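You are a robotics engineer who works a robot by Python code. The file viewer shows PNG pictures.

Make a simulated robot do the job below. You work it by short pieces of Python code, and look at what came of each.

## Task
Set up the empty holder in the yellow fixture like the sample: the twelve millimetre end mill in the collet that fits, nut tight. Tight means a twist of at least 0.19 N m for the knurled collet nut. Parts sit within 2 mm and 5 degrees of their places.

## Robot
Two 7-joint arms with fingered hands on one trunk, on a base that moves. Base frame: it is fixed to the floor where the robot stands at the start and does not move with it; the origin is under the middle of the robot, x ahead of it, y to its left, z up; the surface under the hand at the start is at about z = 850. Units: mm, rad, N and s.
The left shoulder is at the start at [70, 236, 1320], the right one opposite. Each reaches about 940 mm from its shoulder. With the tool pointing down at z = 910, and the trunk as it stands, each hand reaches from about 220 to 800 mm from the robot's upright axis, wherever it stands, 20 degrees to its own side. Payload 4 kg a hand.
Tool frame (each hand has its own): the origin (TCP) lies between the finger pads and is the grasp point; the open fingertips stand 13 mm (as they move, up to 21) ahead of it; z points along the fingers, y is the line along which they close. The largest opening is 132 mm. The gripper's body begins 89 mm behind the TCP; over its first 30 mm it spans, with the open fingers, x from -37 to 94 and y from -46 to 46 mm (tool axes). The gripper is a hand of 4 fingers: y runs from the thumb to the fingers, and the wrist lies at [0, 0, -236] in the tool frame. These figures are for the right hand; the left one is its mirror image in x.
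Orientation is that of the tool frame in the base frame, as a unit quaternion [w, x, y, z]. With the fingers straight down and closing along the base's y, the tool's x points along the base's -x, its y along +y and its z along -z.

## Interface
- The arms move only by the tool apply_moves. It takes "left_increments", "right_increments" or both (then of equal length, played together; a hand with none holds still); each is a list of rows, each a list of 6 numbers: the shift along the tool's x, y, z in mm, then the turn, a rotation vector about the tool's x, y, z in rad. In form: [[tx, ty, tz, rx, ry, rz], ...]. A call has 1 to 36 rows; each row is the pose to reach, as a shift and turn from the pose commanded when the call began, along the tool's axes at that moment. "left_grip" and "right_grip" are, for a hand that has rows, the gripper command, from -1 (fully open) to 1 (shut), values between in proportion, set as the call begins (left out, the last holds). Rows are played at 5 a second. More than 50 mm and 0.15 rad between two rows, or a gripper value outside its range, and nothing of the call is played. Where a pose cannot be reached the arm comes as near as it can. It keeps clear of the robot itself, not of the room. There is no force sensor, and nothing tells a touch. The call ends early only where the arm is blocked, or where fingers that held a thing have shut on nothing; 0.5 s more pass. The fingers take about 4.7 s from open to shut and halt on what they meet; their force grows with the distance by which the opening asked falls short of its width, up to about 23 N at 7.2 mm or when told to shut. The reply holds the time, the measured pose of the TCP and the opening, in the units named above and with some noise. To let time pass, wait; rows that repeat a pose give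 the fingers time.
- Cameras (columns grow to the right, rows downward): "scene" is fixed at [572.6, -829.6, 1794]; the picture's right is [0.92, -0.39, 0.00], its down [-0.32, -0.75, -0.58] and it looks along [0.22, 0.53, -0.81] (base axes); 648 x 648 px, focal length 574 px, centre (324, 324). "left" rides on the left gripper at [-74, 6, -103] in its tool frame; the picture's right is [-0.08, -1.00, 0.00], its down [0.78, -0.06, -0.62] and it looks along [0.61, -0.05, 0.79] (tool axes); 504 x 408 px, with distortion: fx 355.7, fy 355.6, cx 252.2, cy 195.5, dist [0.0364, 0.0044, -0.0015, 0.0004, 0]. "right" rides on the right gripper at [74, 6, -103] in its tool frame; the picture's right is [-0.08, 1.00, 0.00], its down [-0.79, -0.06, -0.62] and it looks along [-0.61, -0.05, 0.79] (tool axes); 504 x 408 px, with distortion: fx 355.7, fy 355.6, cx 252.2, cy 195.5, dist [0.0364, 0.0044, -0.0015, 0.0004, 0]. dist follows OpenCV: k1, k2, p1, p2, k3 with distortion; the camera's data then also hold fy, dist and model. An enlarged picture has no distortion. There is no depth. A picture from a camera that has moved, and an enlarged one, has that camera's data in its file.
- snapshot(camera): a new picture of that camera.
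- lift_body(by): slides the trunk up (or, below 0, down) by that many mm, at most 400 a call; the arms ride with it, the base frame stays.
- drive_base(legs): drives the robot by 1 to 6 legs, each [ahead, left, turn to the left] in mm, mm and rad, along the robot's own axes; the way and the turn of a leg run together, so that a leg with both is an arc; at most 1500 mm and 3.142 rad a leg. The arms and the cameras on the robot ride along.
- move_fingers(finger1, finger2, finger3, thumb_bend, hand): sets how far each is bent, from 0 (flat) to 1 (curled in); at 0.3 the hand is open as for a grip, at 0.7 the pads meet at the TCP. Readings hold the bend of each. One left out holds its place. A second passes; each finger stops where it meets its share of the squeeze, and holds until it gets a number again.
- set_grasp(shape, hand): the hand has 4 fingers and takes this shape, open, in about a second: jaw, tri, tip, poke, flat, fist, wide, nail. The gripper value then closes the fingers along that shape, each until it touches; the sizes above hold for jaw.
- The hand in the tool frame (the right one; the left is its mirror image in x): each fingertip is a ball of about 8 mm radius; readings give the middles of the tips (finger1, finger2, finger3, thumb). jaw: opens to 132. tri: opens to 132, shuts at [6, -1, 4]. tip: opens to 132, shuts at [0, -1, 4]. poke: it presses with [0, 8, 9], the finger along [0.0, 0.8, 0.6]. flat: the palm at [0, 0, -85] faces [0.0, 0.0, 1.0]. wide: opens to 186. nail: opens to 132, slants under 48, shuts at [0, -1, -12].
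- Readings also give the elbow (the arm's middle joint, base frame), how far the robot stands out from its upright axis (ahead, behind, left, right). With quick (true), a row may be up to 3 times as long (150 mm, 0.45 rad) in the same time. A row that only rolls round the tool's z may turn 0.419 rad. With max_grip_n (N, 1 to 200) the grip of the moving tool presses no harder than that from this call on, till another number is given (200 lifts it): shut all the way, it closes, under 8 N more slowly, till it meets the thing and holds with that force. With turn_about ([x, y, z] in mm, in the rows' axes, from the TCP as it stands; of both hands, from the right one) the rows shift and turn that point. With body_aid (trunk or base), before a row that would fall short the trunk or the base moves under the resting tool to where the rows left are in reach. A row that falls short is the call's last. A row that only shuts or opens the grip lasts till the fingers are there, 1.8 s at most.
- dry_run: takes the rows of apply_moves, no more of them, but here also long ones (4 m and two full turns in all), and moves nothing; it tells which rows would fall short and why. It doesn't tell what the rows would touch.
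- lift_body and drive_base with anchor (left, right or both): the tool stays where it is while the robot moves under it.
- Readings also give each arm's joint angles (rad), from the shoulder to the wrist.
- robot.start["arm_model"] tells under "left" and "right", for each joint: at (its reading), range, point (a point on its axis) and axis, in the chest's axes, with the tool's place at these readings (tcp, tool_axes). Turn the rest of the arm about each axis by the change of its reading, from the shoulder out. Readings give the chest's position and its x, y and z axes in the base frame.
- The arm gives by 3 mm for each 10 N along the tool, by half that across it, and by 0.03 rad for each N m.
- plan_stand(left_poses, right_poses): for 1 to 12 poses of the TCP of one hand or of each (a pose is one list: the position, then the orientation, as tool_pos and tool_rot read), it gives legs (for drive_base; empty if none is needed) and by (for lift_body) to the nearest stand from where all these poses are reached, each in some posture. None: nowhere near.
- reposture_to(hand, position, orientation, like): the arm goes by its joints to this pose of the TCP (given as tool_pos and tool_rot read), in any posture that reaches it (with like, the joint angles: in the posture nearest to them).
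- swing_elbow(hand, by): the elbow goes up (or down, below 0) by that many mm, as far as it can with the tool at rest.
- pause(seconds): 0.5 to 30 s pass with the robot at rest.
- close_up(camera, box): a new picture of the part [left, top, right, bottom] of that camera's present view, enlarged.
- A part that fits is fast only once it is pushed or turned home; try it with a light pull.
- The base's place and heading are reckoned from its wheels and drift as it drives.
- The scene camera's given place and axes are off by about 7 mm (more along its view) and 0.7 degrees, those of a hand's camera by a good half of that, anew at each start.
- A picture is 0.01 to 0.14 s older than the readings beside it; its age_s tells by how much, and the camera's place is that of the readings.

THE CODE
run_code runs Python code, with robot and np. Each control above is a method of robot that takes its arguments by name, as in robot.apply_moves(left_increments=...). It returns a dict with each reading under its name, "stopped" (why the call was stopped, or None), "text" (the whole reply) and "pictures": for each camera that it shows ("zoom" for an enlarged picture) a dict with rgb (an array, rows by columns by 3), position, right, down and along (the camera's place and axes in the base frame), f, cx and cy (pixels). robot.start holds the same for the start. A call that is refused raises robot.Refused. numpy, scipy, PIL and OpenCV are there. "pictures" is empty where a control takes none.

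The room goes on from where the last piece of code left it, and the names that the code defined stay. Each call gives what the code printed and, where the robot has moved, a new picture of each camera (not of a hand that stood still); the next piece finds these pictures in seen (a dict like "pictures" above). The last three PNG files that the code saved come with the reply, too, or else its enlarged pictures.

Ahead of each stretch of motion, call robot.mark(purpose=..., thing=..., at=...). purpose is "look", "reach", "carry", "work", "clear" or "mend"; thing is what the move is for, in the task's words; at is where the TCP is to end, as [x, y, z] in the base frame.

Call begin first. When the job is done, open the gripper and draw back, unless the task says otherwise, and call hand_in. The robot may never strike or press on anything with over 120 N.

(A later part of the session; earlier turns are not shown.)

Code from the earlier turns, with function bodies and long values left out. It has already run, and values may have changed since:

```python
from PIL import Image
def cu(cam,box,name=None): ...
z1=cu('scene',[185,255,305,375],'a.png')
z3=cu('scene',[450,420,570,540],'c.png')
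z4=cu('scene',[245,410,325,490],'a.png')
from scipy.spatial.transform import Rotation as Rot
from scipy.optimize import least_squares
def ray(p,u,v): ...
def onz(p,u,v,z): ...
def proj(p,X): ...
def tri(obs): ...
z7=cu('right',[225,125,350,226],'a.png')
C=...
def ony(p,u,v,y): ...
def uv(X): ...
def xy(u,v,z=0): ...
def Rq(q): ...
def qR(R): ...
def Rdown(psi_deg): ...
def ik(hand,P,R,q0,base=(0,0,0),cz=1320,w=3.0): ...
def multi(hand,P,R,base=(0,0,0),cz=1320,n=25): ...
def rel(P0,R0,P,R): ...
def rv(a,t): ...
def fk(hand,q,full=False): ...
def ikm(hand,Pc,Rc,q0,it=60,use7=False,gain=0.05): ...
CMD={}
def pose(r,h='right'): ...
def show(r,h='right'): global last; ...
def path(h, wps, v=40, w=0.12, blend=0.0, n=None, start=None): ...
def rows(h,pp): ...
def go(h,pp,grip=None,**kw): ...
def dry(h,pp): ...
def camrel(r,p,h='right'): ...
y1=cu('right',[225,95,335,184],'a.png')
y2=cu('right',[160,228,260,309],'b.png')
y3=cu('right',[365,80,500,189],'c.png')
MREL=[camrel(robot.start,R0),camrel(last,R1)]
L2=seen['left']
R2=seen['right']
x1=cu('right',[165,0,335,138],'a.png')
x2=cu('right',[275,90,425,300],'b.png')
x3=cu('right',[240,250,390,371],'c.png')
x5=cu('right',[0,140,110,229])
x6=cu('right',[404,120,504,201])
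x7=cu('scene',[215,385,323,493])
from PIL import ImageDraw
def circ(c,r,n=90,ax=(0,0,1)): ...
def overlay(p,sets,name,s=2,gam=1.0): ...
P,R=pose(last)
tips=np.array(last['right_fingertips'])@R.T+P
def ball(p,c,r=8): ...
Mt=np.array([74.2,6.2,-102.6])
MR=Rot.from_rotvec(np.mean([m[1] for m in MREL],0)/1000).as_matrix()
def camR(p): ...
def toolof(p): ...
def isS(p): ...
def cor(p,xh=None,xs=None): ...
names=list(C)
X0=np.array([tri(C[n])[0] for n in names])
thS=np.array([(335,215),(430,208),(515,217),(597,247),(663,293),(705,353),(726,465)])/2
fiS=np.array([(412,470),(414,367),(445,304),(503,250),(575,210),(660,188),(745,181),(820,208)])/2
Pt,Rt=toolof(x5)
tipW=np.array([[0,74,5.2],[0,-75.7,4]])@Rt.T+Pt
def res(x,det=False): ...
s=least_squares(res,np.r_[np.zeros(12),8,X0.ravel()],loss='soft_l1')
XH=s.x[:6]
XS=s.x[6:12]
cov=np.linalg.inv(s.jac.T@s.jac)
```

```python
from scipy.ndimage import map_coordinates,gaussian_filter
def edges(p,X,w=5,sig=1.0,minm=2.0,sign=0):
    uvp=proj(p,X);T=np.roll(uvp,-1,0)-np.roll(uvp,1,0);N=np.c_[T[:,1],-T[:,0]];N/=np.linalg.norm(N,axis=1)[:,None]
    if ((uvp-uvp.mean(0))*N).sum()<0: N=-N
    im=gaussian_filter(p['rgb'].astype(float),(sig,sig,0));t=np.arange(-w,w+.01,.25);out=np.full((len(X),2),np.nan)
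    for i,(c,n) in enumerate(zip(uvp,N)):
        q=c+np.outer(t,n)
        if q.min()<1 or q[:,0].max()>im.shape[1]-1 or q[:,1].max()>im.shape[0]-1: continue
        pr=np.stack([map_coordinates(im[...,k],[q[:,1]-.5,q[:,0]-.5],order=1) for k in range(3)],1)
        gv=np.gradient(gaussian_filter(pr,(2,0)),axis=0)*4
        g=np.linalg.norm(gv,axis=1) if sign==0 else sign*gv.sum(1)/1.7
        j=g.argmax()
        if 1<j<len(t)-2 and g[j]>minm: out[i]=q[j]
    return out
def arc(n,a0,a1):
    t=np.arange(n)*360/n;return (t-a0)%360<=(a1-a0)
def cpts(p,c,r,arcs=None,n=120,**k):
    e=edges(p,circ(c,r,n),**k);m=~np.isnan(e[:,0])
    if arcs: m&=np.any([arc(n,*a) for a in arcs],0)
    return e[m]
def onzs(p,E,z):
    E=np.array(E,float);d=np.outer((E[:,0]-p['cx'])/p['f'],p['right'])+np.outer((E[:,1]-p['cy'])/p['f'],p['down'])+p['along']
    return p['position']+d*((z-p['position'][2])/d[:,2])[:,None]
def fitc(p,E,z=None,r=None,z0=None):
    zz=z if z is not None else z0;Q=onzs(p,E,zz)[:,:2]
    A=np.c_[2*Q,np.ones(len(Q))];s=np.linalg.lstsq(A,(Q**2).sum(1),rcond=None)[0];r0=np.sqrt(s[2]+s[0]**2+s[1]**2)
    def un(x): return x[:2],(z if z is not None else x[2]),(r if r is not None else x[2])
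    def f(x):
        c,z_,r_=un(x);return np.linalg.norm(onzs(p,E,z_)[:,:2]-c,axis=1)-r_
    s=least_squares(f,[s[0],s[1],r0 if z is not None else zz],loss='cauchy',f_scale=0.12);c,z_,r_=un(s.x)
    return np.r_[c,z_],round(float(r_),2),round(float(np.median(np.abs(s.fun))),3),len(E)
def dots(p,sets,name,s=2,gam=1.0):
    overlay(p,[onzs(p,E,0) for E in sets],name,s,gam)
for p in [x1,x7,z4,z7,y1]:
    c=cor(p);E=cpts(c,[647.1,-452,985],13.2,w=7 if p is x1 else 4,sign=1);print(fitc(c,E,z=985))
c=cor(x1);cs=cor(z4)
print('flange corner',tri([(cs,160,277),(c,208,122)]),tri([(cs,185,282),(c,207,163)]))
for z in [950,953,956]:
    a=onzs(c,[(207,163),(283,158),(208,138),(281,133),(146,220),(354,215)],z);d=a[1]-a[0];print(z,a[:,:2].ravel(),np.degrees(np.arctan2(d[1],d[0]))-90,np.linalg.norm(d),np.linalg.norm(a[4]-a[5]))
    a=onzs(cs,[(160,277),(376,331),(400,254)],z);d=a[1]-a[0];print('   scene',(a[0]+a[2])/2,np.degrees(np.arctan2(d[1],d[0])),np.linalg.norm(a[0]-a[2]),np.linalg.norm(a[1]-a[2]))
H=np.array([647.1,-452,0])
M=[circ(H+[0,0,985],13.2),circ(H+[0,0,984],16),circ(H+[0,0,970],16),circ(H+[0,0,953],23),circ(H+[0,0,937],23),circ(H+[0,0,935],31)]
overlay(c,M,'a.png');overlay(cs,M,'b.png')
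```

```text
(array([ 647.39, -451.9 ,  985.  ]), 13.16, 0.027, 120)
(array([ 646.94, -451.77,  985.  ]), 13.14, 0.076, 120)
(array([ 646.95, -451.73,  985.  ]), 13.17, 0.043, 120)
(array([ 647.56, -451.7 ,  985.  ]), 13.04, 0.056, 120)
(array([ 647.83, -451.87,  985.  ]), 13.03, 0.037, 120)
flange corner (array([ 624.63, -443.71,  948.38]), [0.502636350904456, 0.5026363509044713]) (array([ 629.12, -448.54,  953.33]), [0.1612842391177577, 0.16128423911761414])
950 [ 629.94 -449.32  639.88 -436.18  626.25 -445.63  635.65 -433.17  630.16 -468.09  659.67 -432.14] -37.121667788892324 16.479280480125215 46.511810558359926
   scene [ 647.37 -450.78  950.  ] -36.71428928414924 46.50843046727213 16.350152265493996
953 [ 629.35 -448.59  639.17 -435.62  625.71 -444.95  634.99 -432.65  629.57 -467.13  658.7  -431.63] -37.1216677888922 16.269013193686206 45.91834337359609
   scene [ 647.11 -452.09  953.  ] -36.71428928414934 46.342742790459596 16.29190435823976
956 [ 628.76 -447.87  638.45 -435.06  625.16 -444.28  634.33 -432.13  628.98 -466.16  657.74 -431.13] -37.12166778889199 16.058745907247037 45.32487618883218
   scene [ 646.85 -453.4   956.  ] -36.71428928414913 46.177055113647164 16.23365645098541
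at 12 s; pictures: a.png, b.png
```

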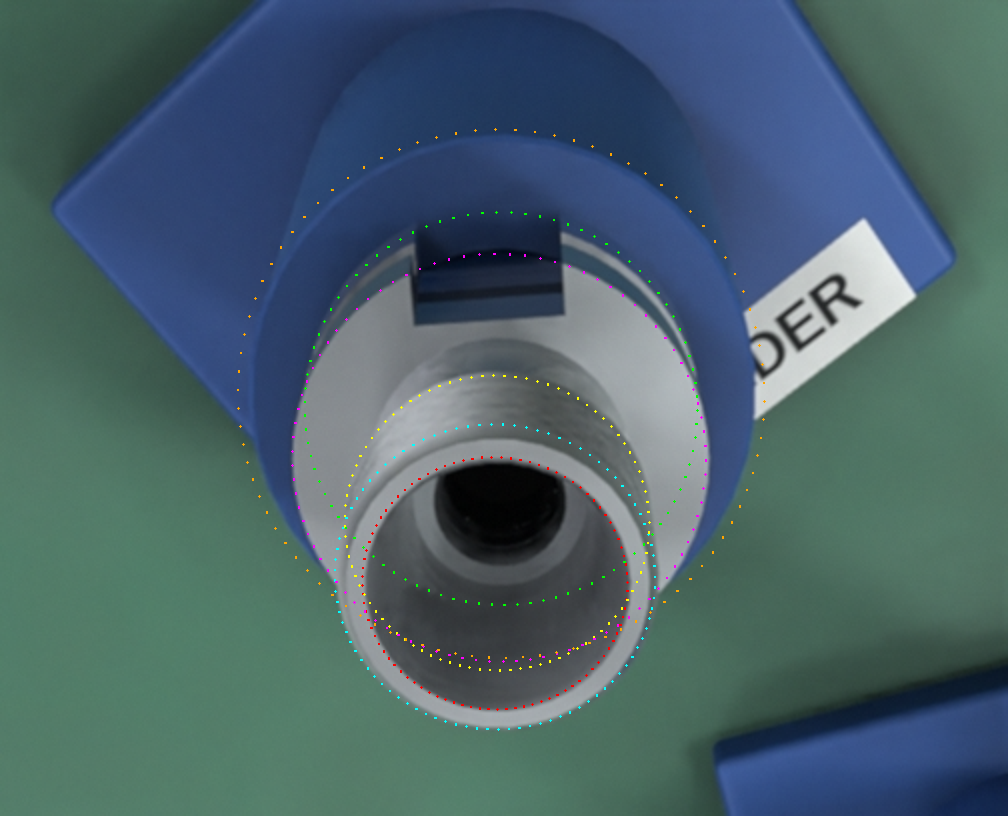

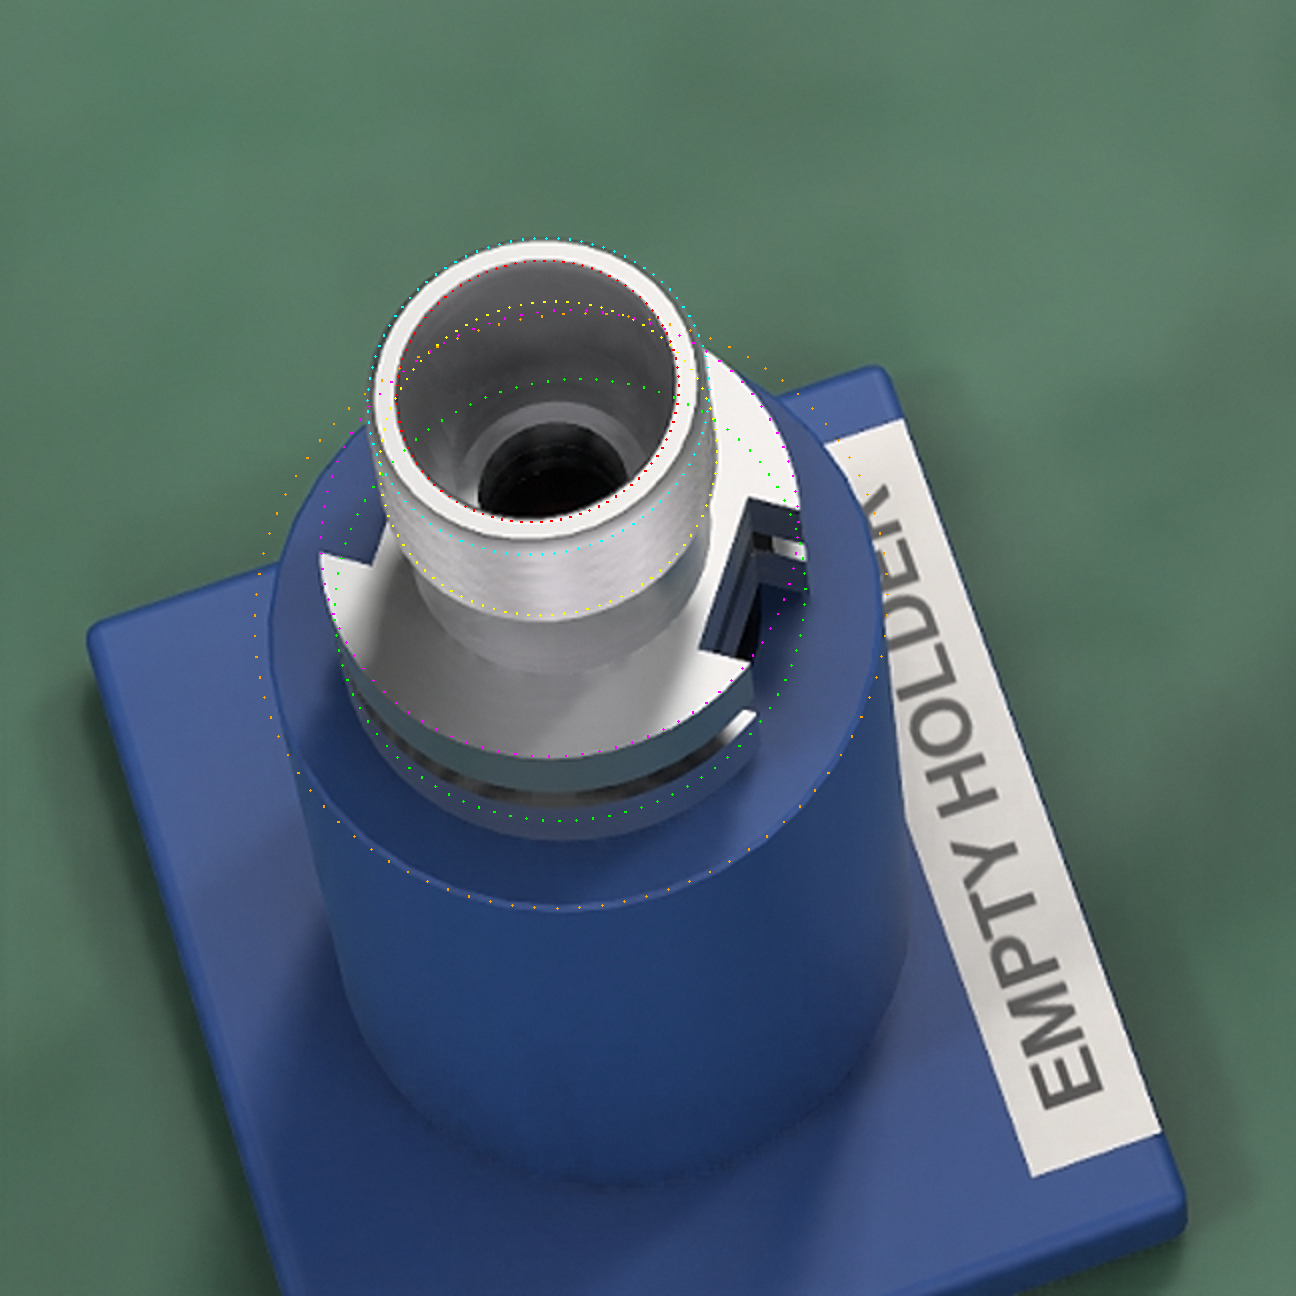

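```python
robot.mark(purpose='reach',thing='empty holder',at=[647.3,-451.9,986])
def G(op): return float(1-op/66)
def snap():
    p=robot.snapshot(camera='right')['pictures']['right'];P,R=toolof(p);MREL.append(camrel(last,p))
    print('  by camera: pos',P,'yaw %.2f'%np.degrees(np.arctan2(-R[1,0],-R[0,0])),'z axis',R[:2,2]*1000,'cam-cmd',P-CMD['right'][0],'mount',MREL[-1][0]);return p
r=go('right',path('right',[([647.3,-451.9,1030],Rdown(-37.2)),([647.3,-451.9,986],Rdown(-37.2))],v=22,blend=20),grip=G(56))
R3=snap()
w1=cu('right',[120,80,400,307],'a.png');w2=cu('scene',[225,385,333,493],'b.png')
```

```text
t 13.9 stopped None | pos [ 647.5 -453.4  986.8] yaw -37.09 z axis [   -1.9      0.64 -1000.  ] open 62.1
  q [1.553, 0.592, -2.185, 0.744, -1.105, 0.435, 0.913] elbow [372.1, -408.2, 1396.7] chest [4.4, 1.3, 1419.7] base [0.5, 1.3, -0.002]
  tips [[23.6, 102.5, -11.7], [-0.1, 35.9, 4.8], [-22.8, 101.9, -12.4], [-0.7, -42.9, 3.6]] bend [0.02, 0.53, 0.02, 0.48]
  meas-cmd [ 0.2 -1.5  0.8] [0.64 1.9  1.97]
  by camera: pos [ 648.14 -451.61  985.55] yaw -37.20 z axis [-3.01  3.76] cam-cmd [ 0.84  0.29 -0.45] mount [  74.46    7.97 -101.56]
at 14 s; pictures: scene, right, a.png, b.png
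```

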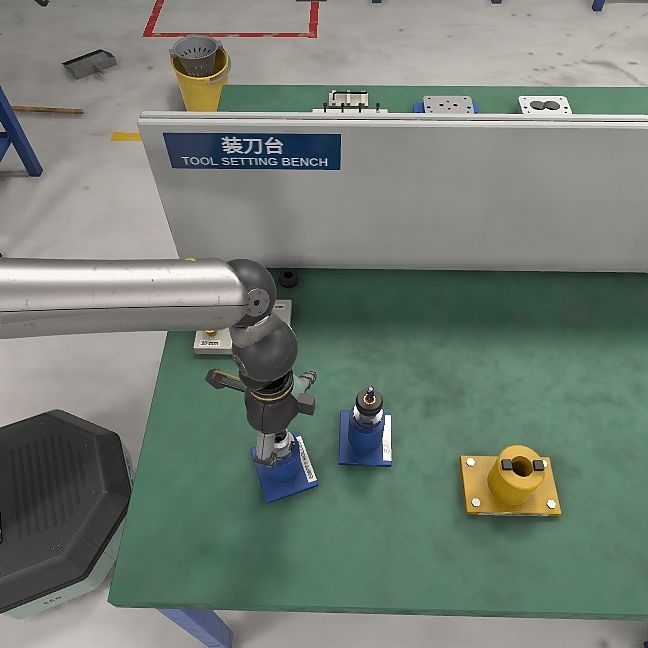

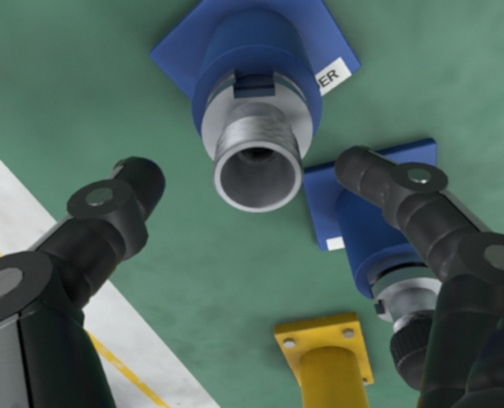

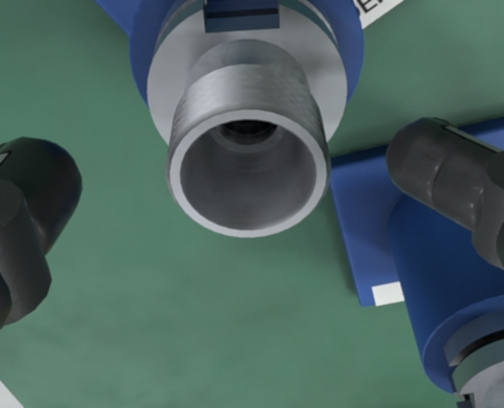

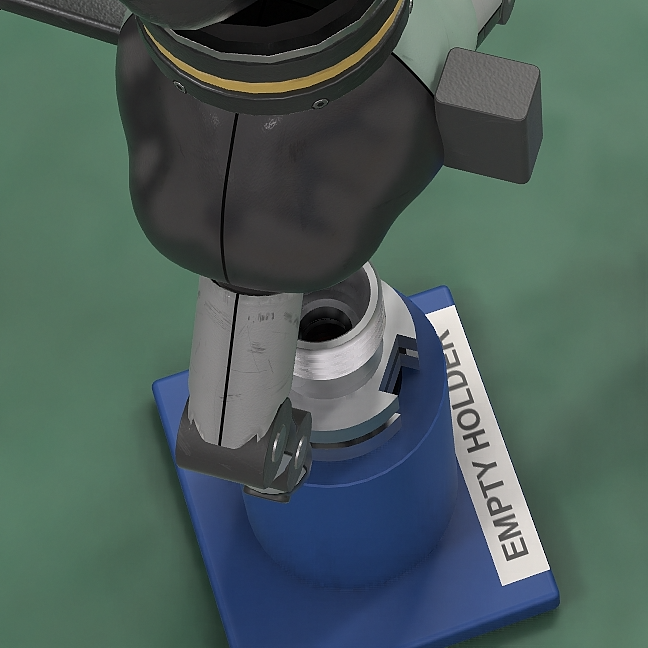

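```python
R3=snap();w1=cu('right',[120,80,400,307]);c=cor(w1)
E=cpts(c,[647.3,-451.9,985],13.15,w=9,sign=1);print(fitc(c,E,z=985),fitc(c,E,r=13.15,z0=985))
E2=cpts(c,fitc(c,E,z=985)[0],15.1,w=4,sign=-1);print(fitc(c,E2,z=985),fitc(c,E2,r=15,z0=985))
Pt,Rt=toolof(w1)
T=np.array([[0,35.9,4.8],[0,-42.9,3.6]])@Rt.T+Pt
overlay(c,[ball(c,T[0],8.3),ball(c,T[1],8.3),circ([647.3,-451.9,985],13.15),circ([647.3,-451.9,953],23)],'a.png')
d=robot.dry_run(right_increments=[[0,0,0,0,0,0]]);print(d['text']);print((np.array(d['right fingertips at the last pose, as now bent (base frame)'])-Pt)@Rt)
```

```text
by camera: pos [ 648.14 -451.61  985.55] yaw -37.20 z axis [-3.01  3.76] cam-cmd [ 0.84  0.29 -0.45] mount [  74.46    7.97 -101.56]
(array([ 647.57, -451.62,  985.  ]), 13.22, 0.031, 120) (array([ 647.29, -451.38,  985.51]), 13.15, 0.031, 120)
(array([ 647.61, -451.61,  985.  ]), 15.21, 0.024, 120) (array([ 646.83, -450.96,  986.42]), 15.0, 0.024, 120)
every row is in reach
right fingertips at the last pose, as now bent (base frame): [[691.0, -357.0, 998.0], [668.0, -425.0, 981.0], [727.0, -385.0, 998.0], [621.0, -486.0, 982.0]]
[[ 23.13 101.29 -12.23]
 [  0.25  33.2    4.59]
 [-22.48 100.75 -12.44]
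 [  0.81 -43.8    3.5 ]]
at 14 s; pictures: scene, a.png
```

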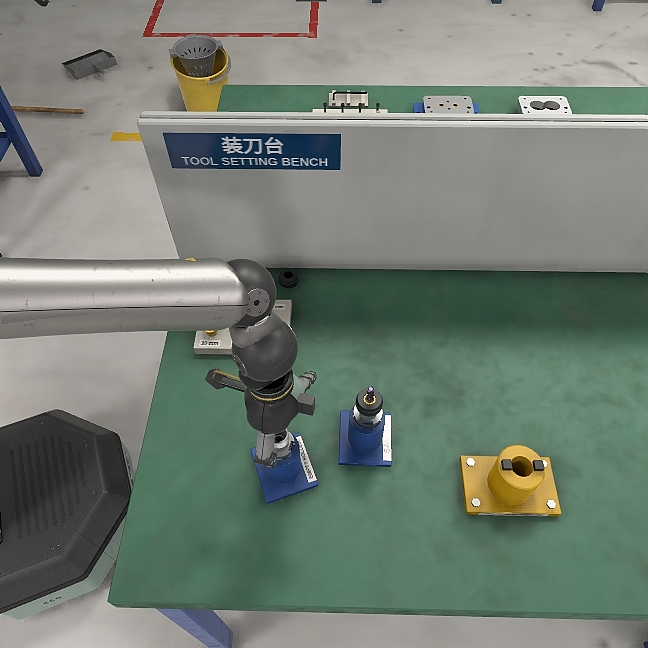

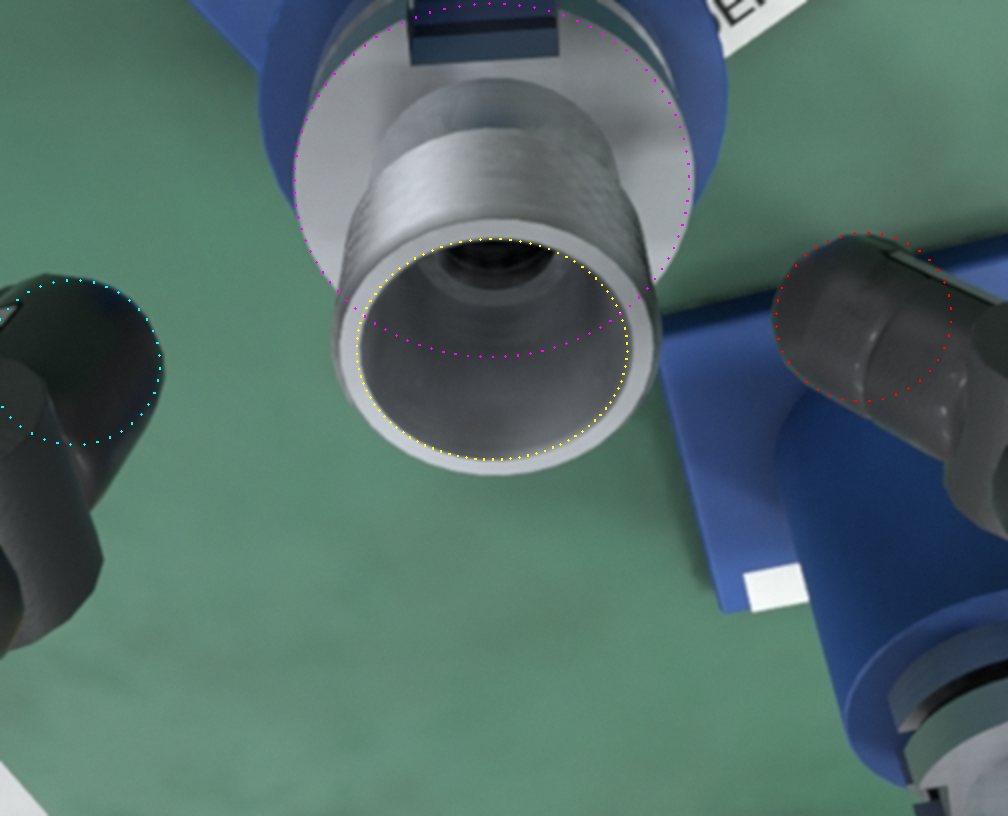

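```python
tg=(np.array([647.4,-451.2,980.5]),Rdown(-37.2))
pp=path('right',[tg],n=2)+[tg]*6
r=go('right',pp,grip=1);R4=snap()
w3=cu('right',[120,50,400,277],'a.png');c=cor(w3)
E=cpts(c,[647.3,-451.9,985.3],13.15,w=9,sign=1);print(fitc(c,E,z=985.3),fitc(c,E,r=13.15,z0=985))
```

```text
t 16.8 stopped None | pos [ 648.7 -452.6  980.9] yaw -37.20 z axis [    0.64     1.9  -1000.  ] open 26.3
  q [1.543, 0.588, -2.183, 0.737, -1.096, 0.433, 0.915] elbow [375.4, -405.3, 1393.4] chest [4.7, 1.3, 1419.7] base [0.5, 1.3, -0.002]
  tips [[23.0, 80.7, 3.4], [0.2, 20.1, 5.0], [-23.9, 84.8, 1.4], [0.3, -24.3, 2.3]] bend [0.24, 0.63, 0.19, 0.61]
  meas-cmd [ 1.3 -1.4  0.4] [ 1.9  -0.64  0.07]
  by camera: pos [ 648.81 -452.34  980.7 ] yaw -37.27 z axis [0.19 2.25] cam-cmd [ 1.41 -1.14  0.2 ] mount [  74.2     6.57 -102.44]
(array([ 647.48, -453.42,  985.3 ]), 13.26, 0.027, 120) (array([ 647.01, -453.01,  986.12]), 13.15, 0.027, 120)
at 17 s; pictures: scene, right, a.png
```

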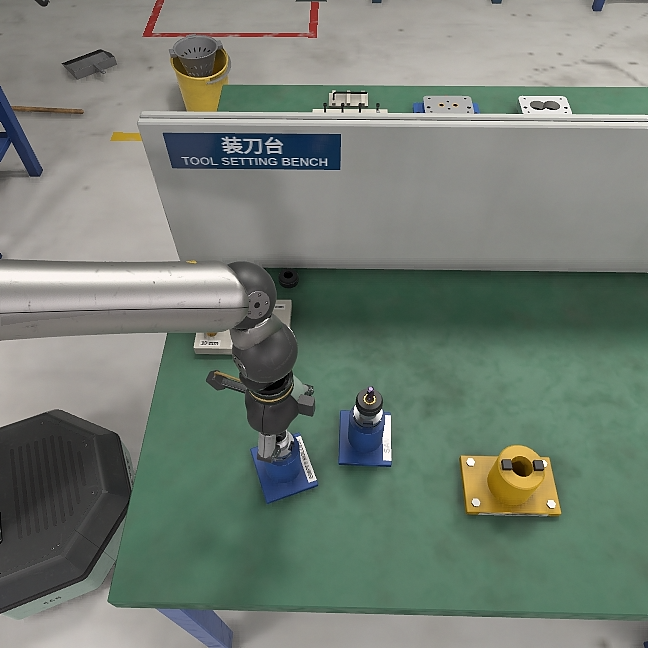

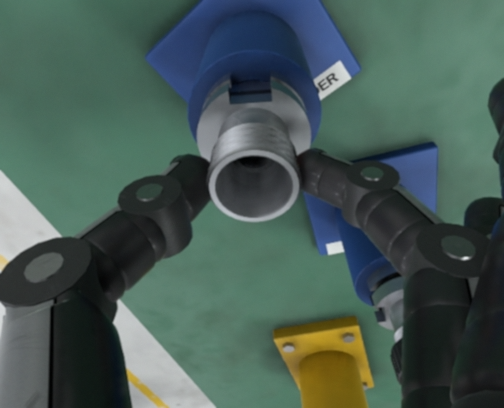

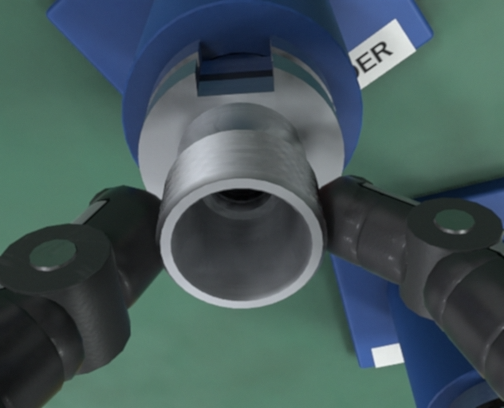

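```python
robot.mark(purpose='carry',thing='empty holder',at=[984,-622,988])
r=go('right',path('right',[([647.4,-451.0,1085],Rdown(-37.2))],v=16));R5=snap()
w4=cu('right',[120,0,400,227],'a.png');w5=cu('scene',[205,385,335,515],'b.png')
```

```text
t 19.0 stopped None | pos [ 646.8 -450.9 1086.2] yaw -37.20 z axis [    0.64     1.9  -1000.  ] open 25.1
  q [1.754, 0.665, -2.145, 0.888, -1.292, 0.4, 0.888] elbow [357.0, -429.3, 1453.5] chest [5.3, -0.4, 1419.9] base [0.5, 1.3, -0.002]
  tips [[23.1, 77.7, 3.8], [0.1, 18.4, 5.6], [-23.4, 77.6, 2.7], [0.3, -24.3, 2.3]] bend [0.27, 0.64, 0.26, 0.61]
  meas-cmd [-0.6  0.1  1.2] [ 1.9  -0.64  0.07]
  by camera: pos [ 646.37 -451.9  1086.52] yaw -37.14 z axis [0.67 2.44] cam-cmd [-1.03 -0.9   1.52] mount [  73.91    5.03 -102.94]
at 19 s; pictures: scene, right, a.png, b.png
```

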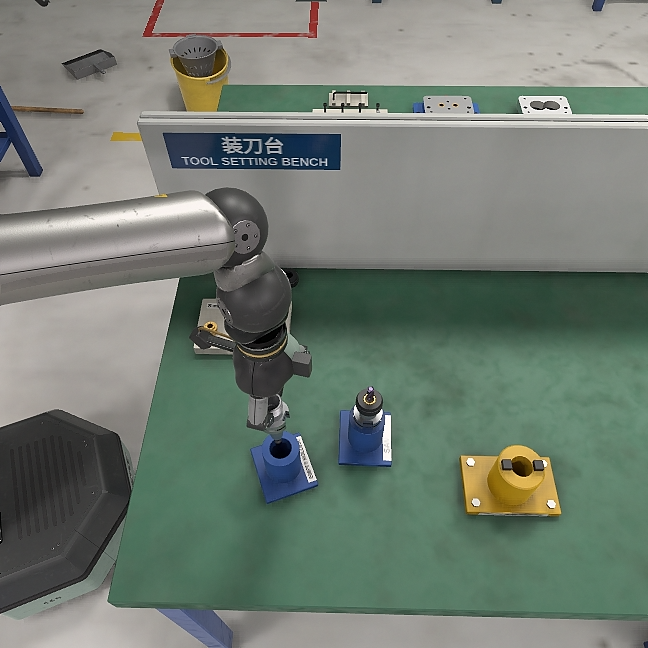

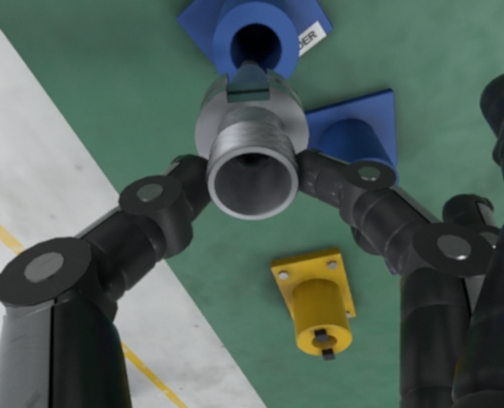

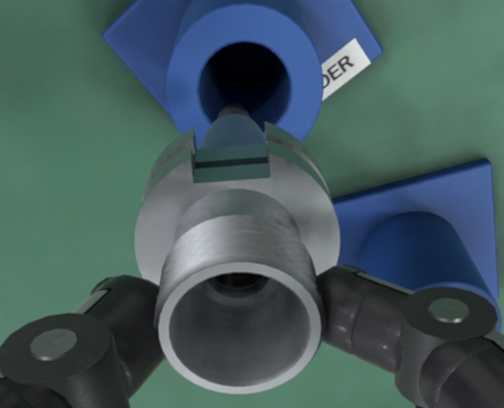

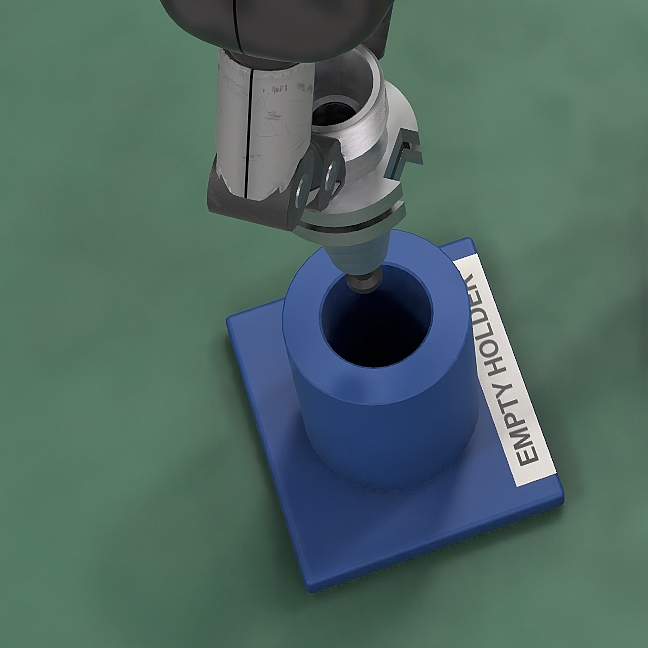

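```python
def rays(p,E):
    E=np.array(E,float);return np.outer((E[:,0]-p['cx'])/p['f'],p['right'])+np.outer((E[:,1]-p['cy'])/p['f'],p['down'])+p['along']
def onpl(p,E,c,a):
    d=rays(p,E);return p['position']+d*(((c-p['position'])@a)/(d@a))[:,None]
def axv(x): a=np.array([x[0]/1000,x[1]/1000,1]);return a/np.linalg.norm(a)
def fitobj(obs,c0,t0=(0,0),tw=0.0,zw=0.0):
    # obs: (pic, edge points, height along axis, radius)
    def f(x):
        a=axv(x[3:]);o=[]
        for p,E,h,r in obs:
            c=x[:3]+h*a;o.append(np.linalg.norm(onpl(p,E,c,a)-c,axis=1)-r)
        return np.r_[np.concatenate(o)]
    def g(x):
        e=f(x);return np.r_[np.sign(e)*0.15*np.sqrt(np.log1p((e/0.15)**2)),tw*(x[3:]-t0),zw*(x[2]-c0[2])]
    s=least_squares(g,np.r_[c0,t0],x_scale=[1,1,1,20,20]);return s.x[:3],s.x[3:],float(np.median(np.abs(f(s.x))))
c=cor(w4);cs=cor(w5);Pt,Rt=toolof(w4)
top=Pt+Rt@[0.3,-2.3,-4]
E=cpts(c,top,13.15,w=8,sign=1);top=fitc(c,E,r=13.15,z0=top[2])[0];print(top,Rt.T@(top-Pt))
print('stud',tri([(c,234,115),(cs,363,277)]))
stud=tri([(c,234,115),(cs,363,277)])[0];t0=(top-stud)[:2]/(top-stud)[2]*1000;print(t0)
a=axv(t0)
HM=[(0,13.15),(0,15.15),(-32,23),(-52,23),(-102.4,8.8),(-121,5.5)]
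M=[circ(top+h*a,r_,60,a) for h,r_ in HM]
overlay(c,M,'a.png');overlay(cs,M,'b.png')
```

```text
[ 643.7  -452.21 1091.76] [ 1.95 -1.85 -5.25]
stud (array([ 643.63, -454.45,  967.96]), [0.8829687983269566, 0.8829687983270479])
[ 0.53 18.13]
at 19 s; pictures: a.png, b.png
```

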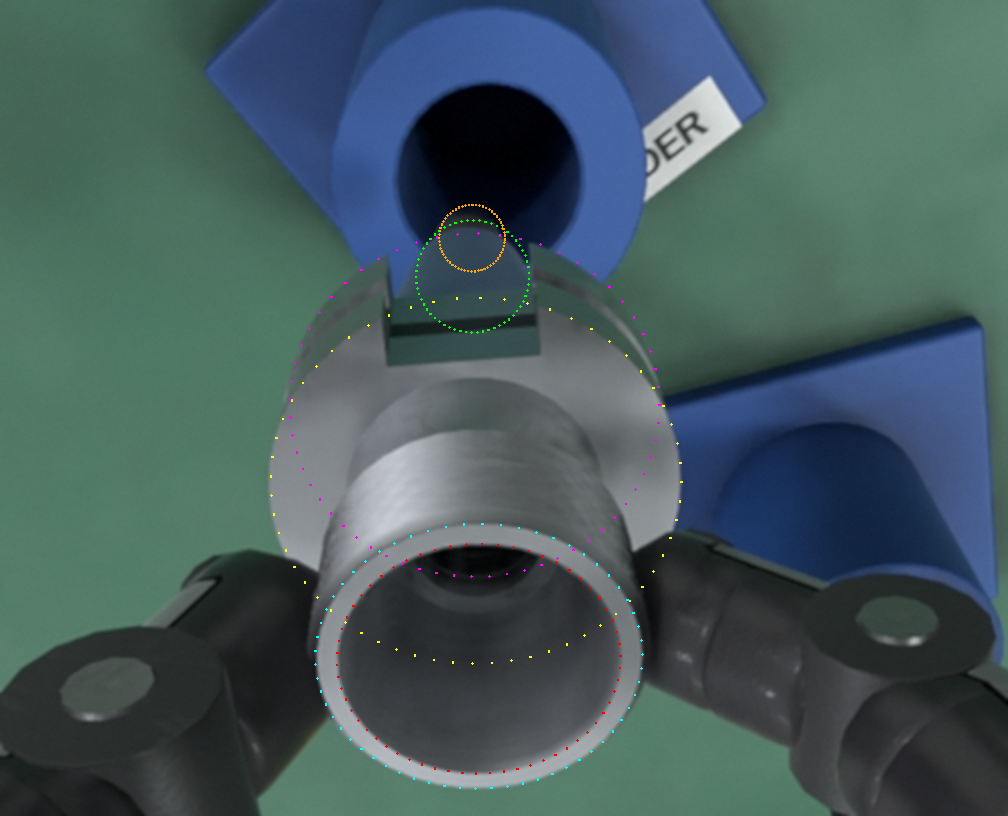

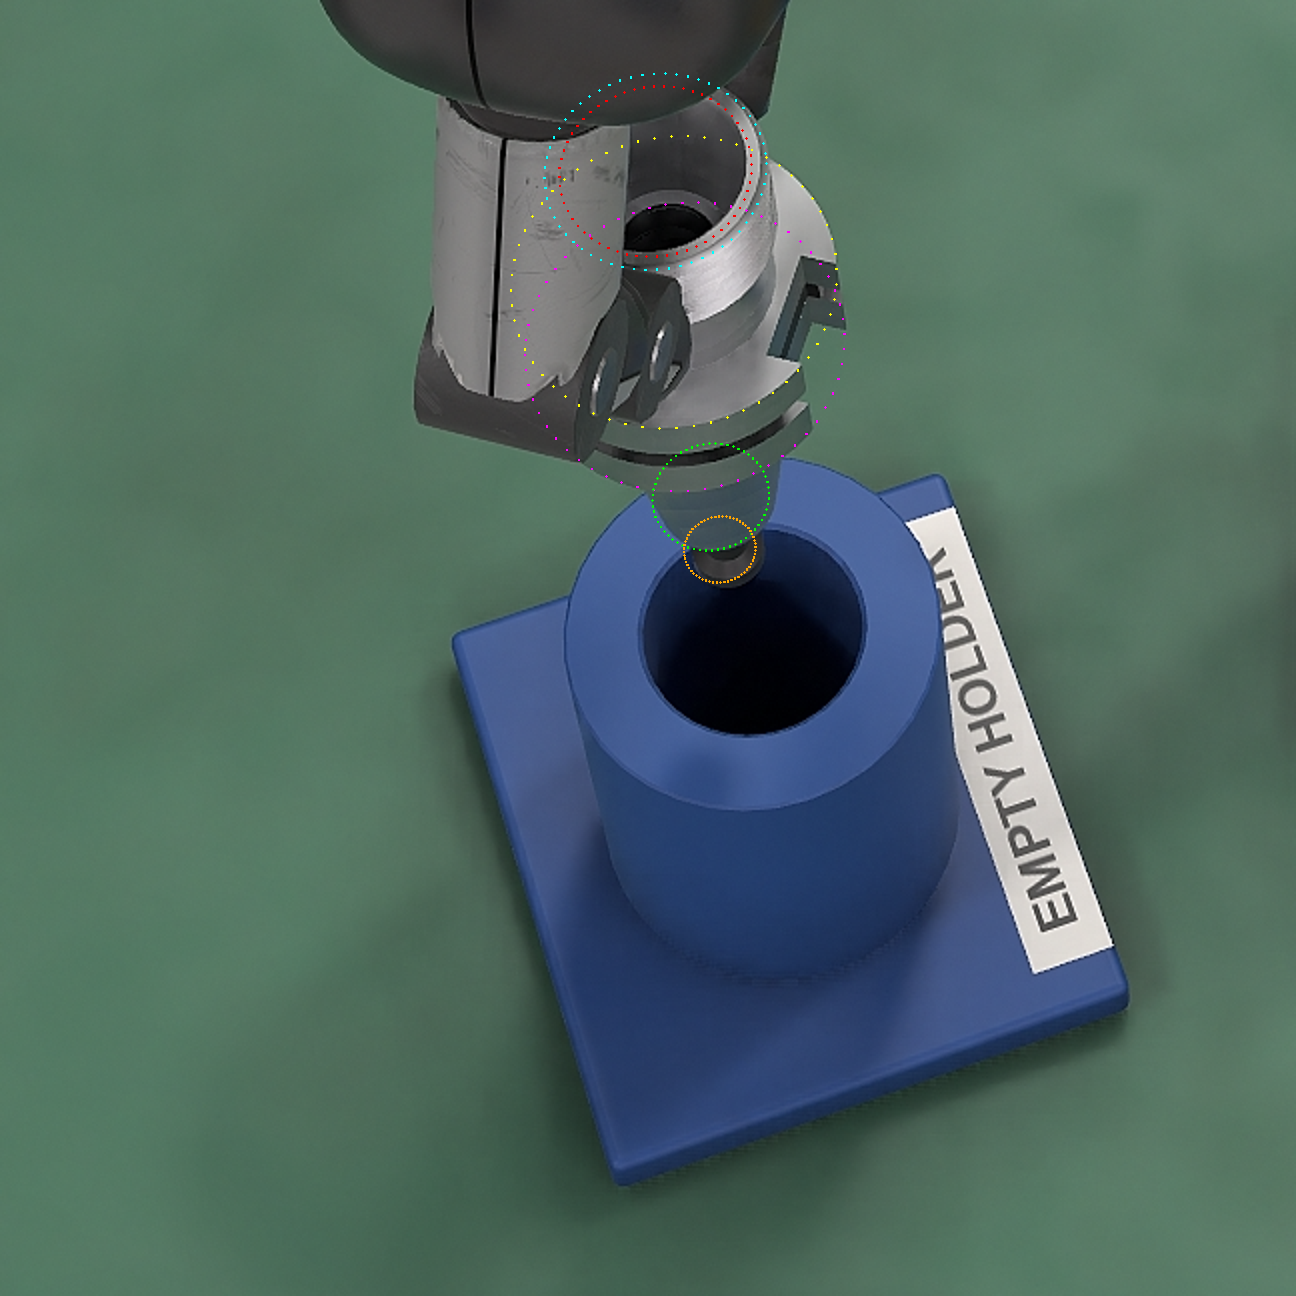

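```python
r=robot.drive_base(legs=[[345,-176,0]]);CMD['right']=pose(r);show(r);print(r['text']);R6=snap()
v1=cu('right',[140,0,370,186],'a.png');v2=cu('scene',[470,385,600,515],'b.png');v3=cu('right',[120,0,400,227])
```

```text
t 22.3 stopped None | pos [ 991.  -627.6 1084.3] yaw -37.09 z axis [   -1.9      0.64 -1000.  ] open 25.1
  q [1.754, 0.665, -2.145, 0.888, -1.292, 0.4, 0.89] elbow [702.0, -603.8, 1456.2] chest [351.3, -177.3, 1419.0] base [346.7, -180.3, 0.0]
  tips [[23.1, 77.7, 3.8], [0.1, 18.4, 5.6], [-23.4, 77.6, 2.7], [0.3, -24.3, 2.3]] bend [0.27, 0.64, 0.26, 0.61]
  meas-cmd [0. 0. 0.] [0. 0. 0.]
t: 22.3
left_tool_pos: [783.3, 206.5, 1259.3]
left_tool_rot: [-0.109, 0.759, -0.638, 0.073]
left_opening: 131.7
left_shape: jaw
left_bend: [0.3, 0.3, 0.3, 0.3]
left_fingertips: [[-23.5, 73.7, 4.9], [-0.4, 73.9, 4.6], [22.8, 74.2, 5.2], [0.3, -76.0, 4.1]]
left_joint angles: [2.761, 1.204, -2.419, 2.274, -1.477, 0.213, -0.466]
left_elbow: [487.3, 376.1, 1544.3]
right_tool_pos: [991.0, -627.6, 1084.3]
right_tool_rot: [-0.001, 0.318, 0.948, 0.0]
right_opening: 25.1
right_shape: tip
right_bend: [0.27, 0.64, 0.26, 0.61]
right_fingertips: [[23.1, 77.7, 3.8], [0.1, 18.4, 5.6], [-23.4, 77.6, 2.7], [0.3, -24.3, 2.3]]
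right_joint angles: [1.754, 0.665, -2.145, 0.888, -1.292, 0.4, 0.89]
right_elbow: [702.0, -603.8, 1456.2]
trunk travel left (down, up): [-899.0, 41.0]
robot x, y, heading: [346.7, -180.3, 0.0]
stands out: [725.0, 288.0, 632.0, 512.0]
chest position: [351.3, -177.3, 1419.0]
chest axes: [[1.0, 0.0013, -0.0047], [-0.0013, 1.0, 0.0006], [0.0047, -0.0006, 1.0]]
  by camera: pos [ 991.64 -628.71 1084.65] yaw -37.13 z axis [-1.75  3.09] cam-cmd [ 0.64 -1.11  0.35] mount [  72.88    5.54 -103.07]
at 22 s; pictures: scene, right, left, a.png, b.png
```

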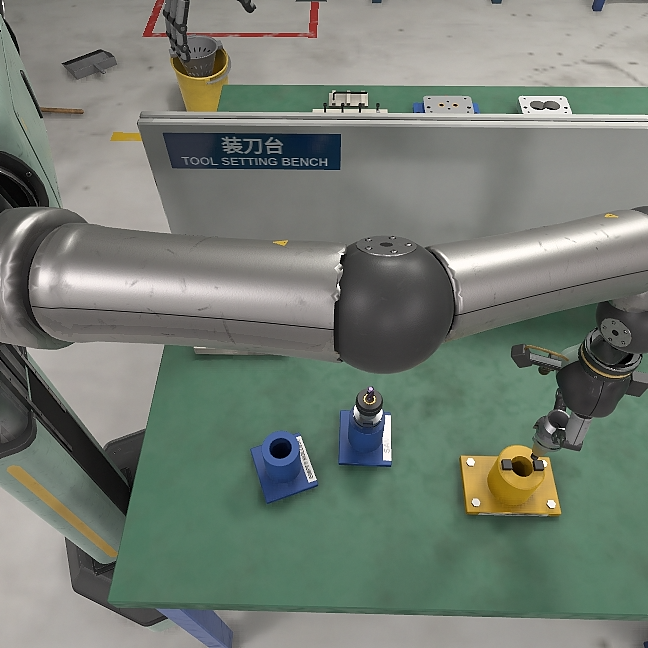

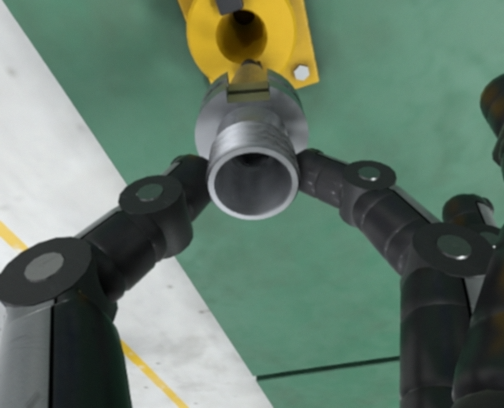

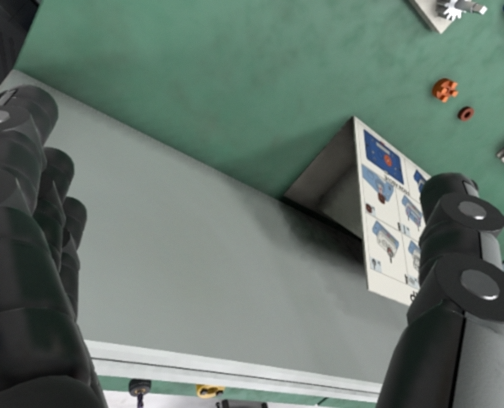

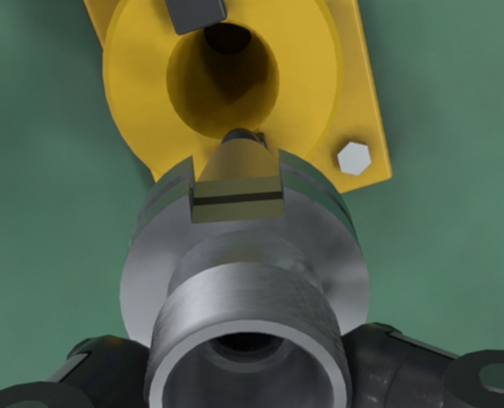

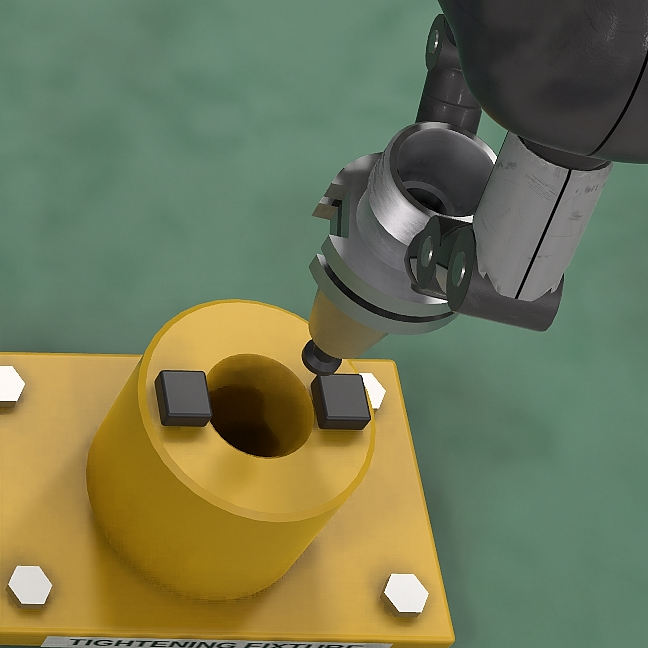

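```python
for z in [934,935.5,937]:
    cs=cor(z3);E=cpts(cs,[984,-622.5,935.5],16,w=7,sign=1,arcs=[(10,120),(190,300)]);print('scene',fitc(cs,E,z=z))
    c=cor(v1);E=cpts(c,onz(c,223,78,935.5),16,w=7,sign=1,arcs=[(0,110),(200,300)]);print('hand ',fitc(c,E,z=z))
c=cor(v1);cs=cor(z3)
print('bolt hand',onz(c,354,159,866.3),'scene',onz(cs,504,234,866.3))
print('keys scene',onz(cs,306,236,945.4),onz(cs,481,240,945.4))
print('key corners hand',onzs(c,[(178,35),(227,19)],945.4),'scene',onzs(cs,[(336,262),(330,213),(282,260),(276,212),(455,264),(449,215),(509,265),(501,216)],945.4))
c=cor(v3);Pt,Rt=toolof(v3);top=Pt+Rt@[1.9,-1.85,-5.2]
a=axv(t0);obs=[]
for h,r_,w,sg,ar in [(0,13.15,6,1,None),(0,15.15,3,-1,None),(-32,23,4,0,[(25,95),(195,262)])]:
    E=edges(c,circ(top+h*a,r_,120,a),w=w,sign=sg);m=~np.isnan(E[:,0])
    if ar: m&=np.any([arc(120,*k) for k in ar],0)
    obs.append((c,E[m],h,r_))
top,tl,e=fitobj(obs,top,t0);print(top,tl,e,Rt.T@(top-Pt));a=axv(tl)
M=[circ(top+h*a,r_,60,a) for h,r_ in HM]
F=fitc(cor(v1),cpts(cor(v1),onz(cor(v1),223,78,935.5),16,w=7,sign=1,arcs=[(0,110),(200,300)]),z=935.5)[0]
M+=[circ(F,16),circ(F,34)]
overlay(cor(v1),M,'a.png');overlay(cor(v2),M,'b.png')
sl=onpl(cor(v1),[(192,223),(285,216)],top-32*a,a);d=sl[1]-sl[0];print('slot',np.degrees(np.arctan2(d[1],d[0]))-90,np.linalg.norm(d));d=top-32*a-sl.mean(0);print(np.degrees(np.arctan2(d[1],d[0])),np.linalg.norm(d))
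```

```text
scene (array([ 985.65, -622.22,  934.  ]), 17.0, 0.067, 74)
hand  (array([ 978.44, -631.11,  934.  ]), 17.15, 0.047, 71)
scene (array([ 984.93, -622.56,  935.5 ]), 16.97, 0.067, 74)
hand  (array([ 978.18, -630.82,  935.5 ]), 17.05, 0.047, 71)
scene (array([ 984.21, -622.91,  937.  ]), 16.94, 0.067, 74)
hand  (array([ 977.93, -630.52,  937.  ]), 16.94, 0.046, 71)
bolt hand [1047.36 -623.61  866.3 ] scene [1054.7  -615.94  866.3 ]
keys scene [ 960.94 -612.54  945.4 ] [1006.57 -632.26  945.4 ]
key corners hand [[ 959.01 -630.09  945.4 ]
 [ 964.97 -616.97  945.4 ]] scene [[ 964.63 -622.35  945.4 ]
 [ 971.08 -609.2   945.4 ]
 [ 950.73 -616.1   945.4 ]
 [ 956.88 -603.14  945.4 ]
 [ 995.64 -635.52  945.4 ]
 [1002.37 -622.49  945.4 ]
 [1009.68 -641.51  945.4 ]
 [1016.02 -628.33  945.4 ]]
[ 989.14 -629.12 1089.64] [12.79 19.05] 0.03629620467204919 [ 1.76 -1.82 -4.98]
slot -36.71875437730416 16.10553052484878
-36.94746302707613 16.400242099890104
at 22 s; pictures: a.png, b.png
```

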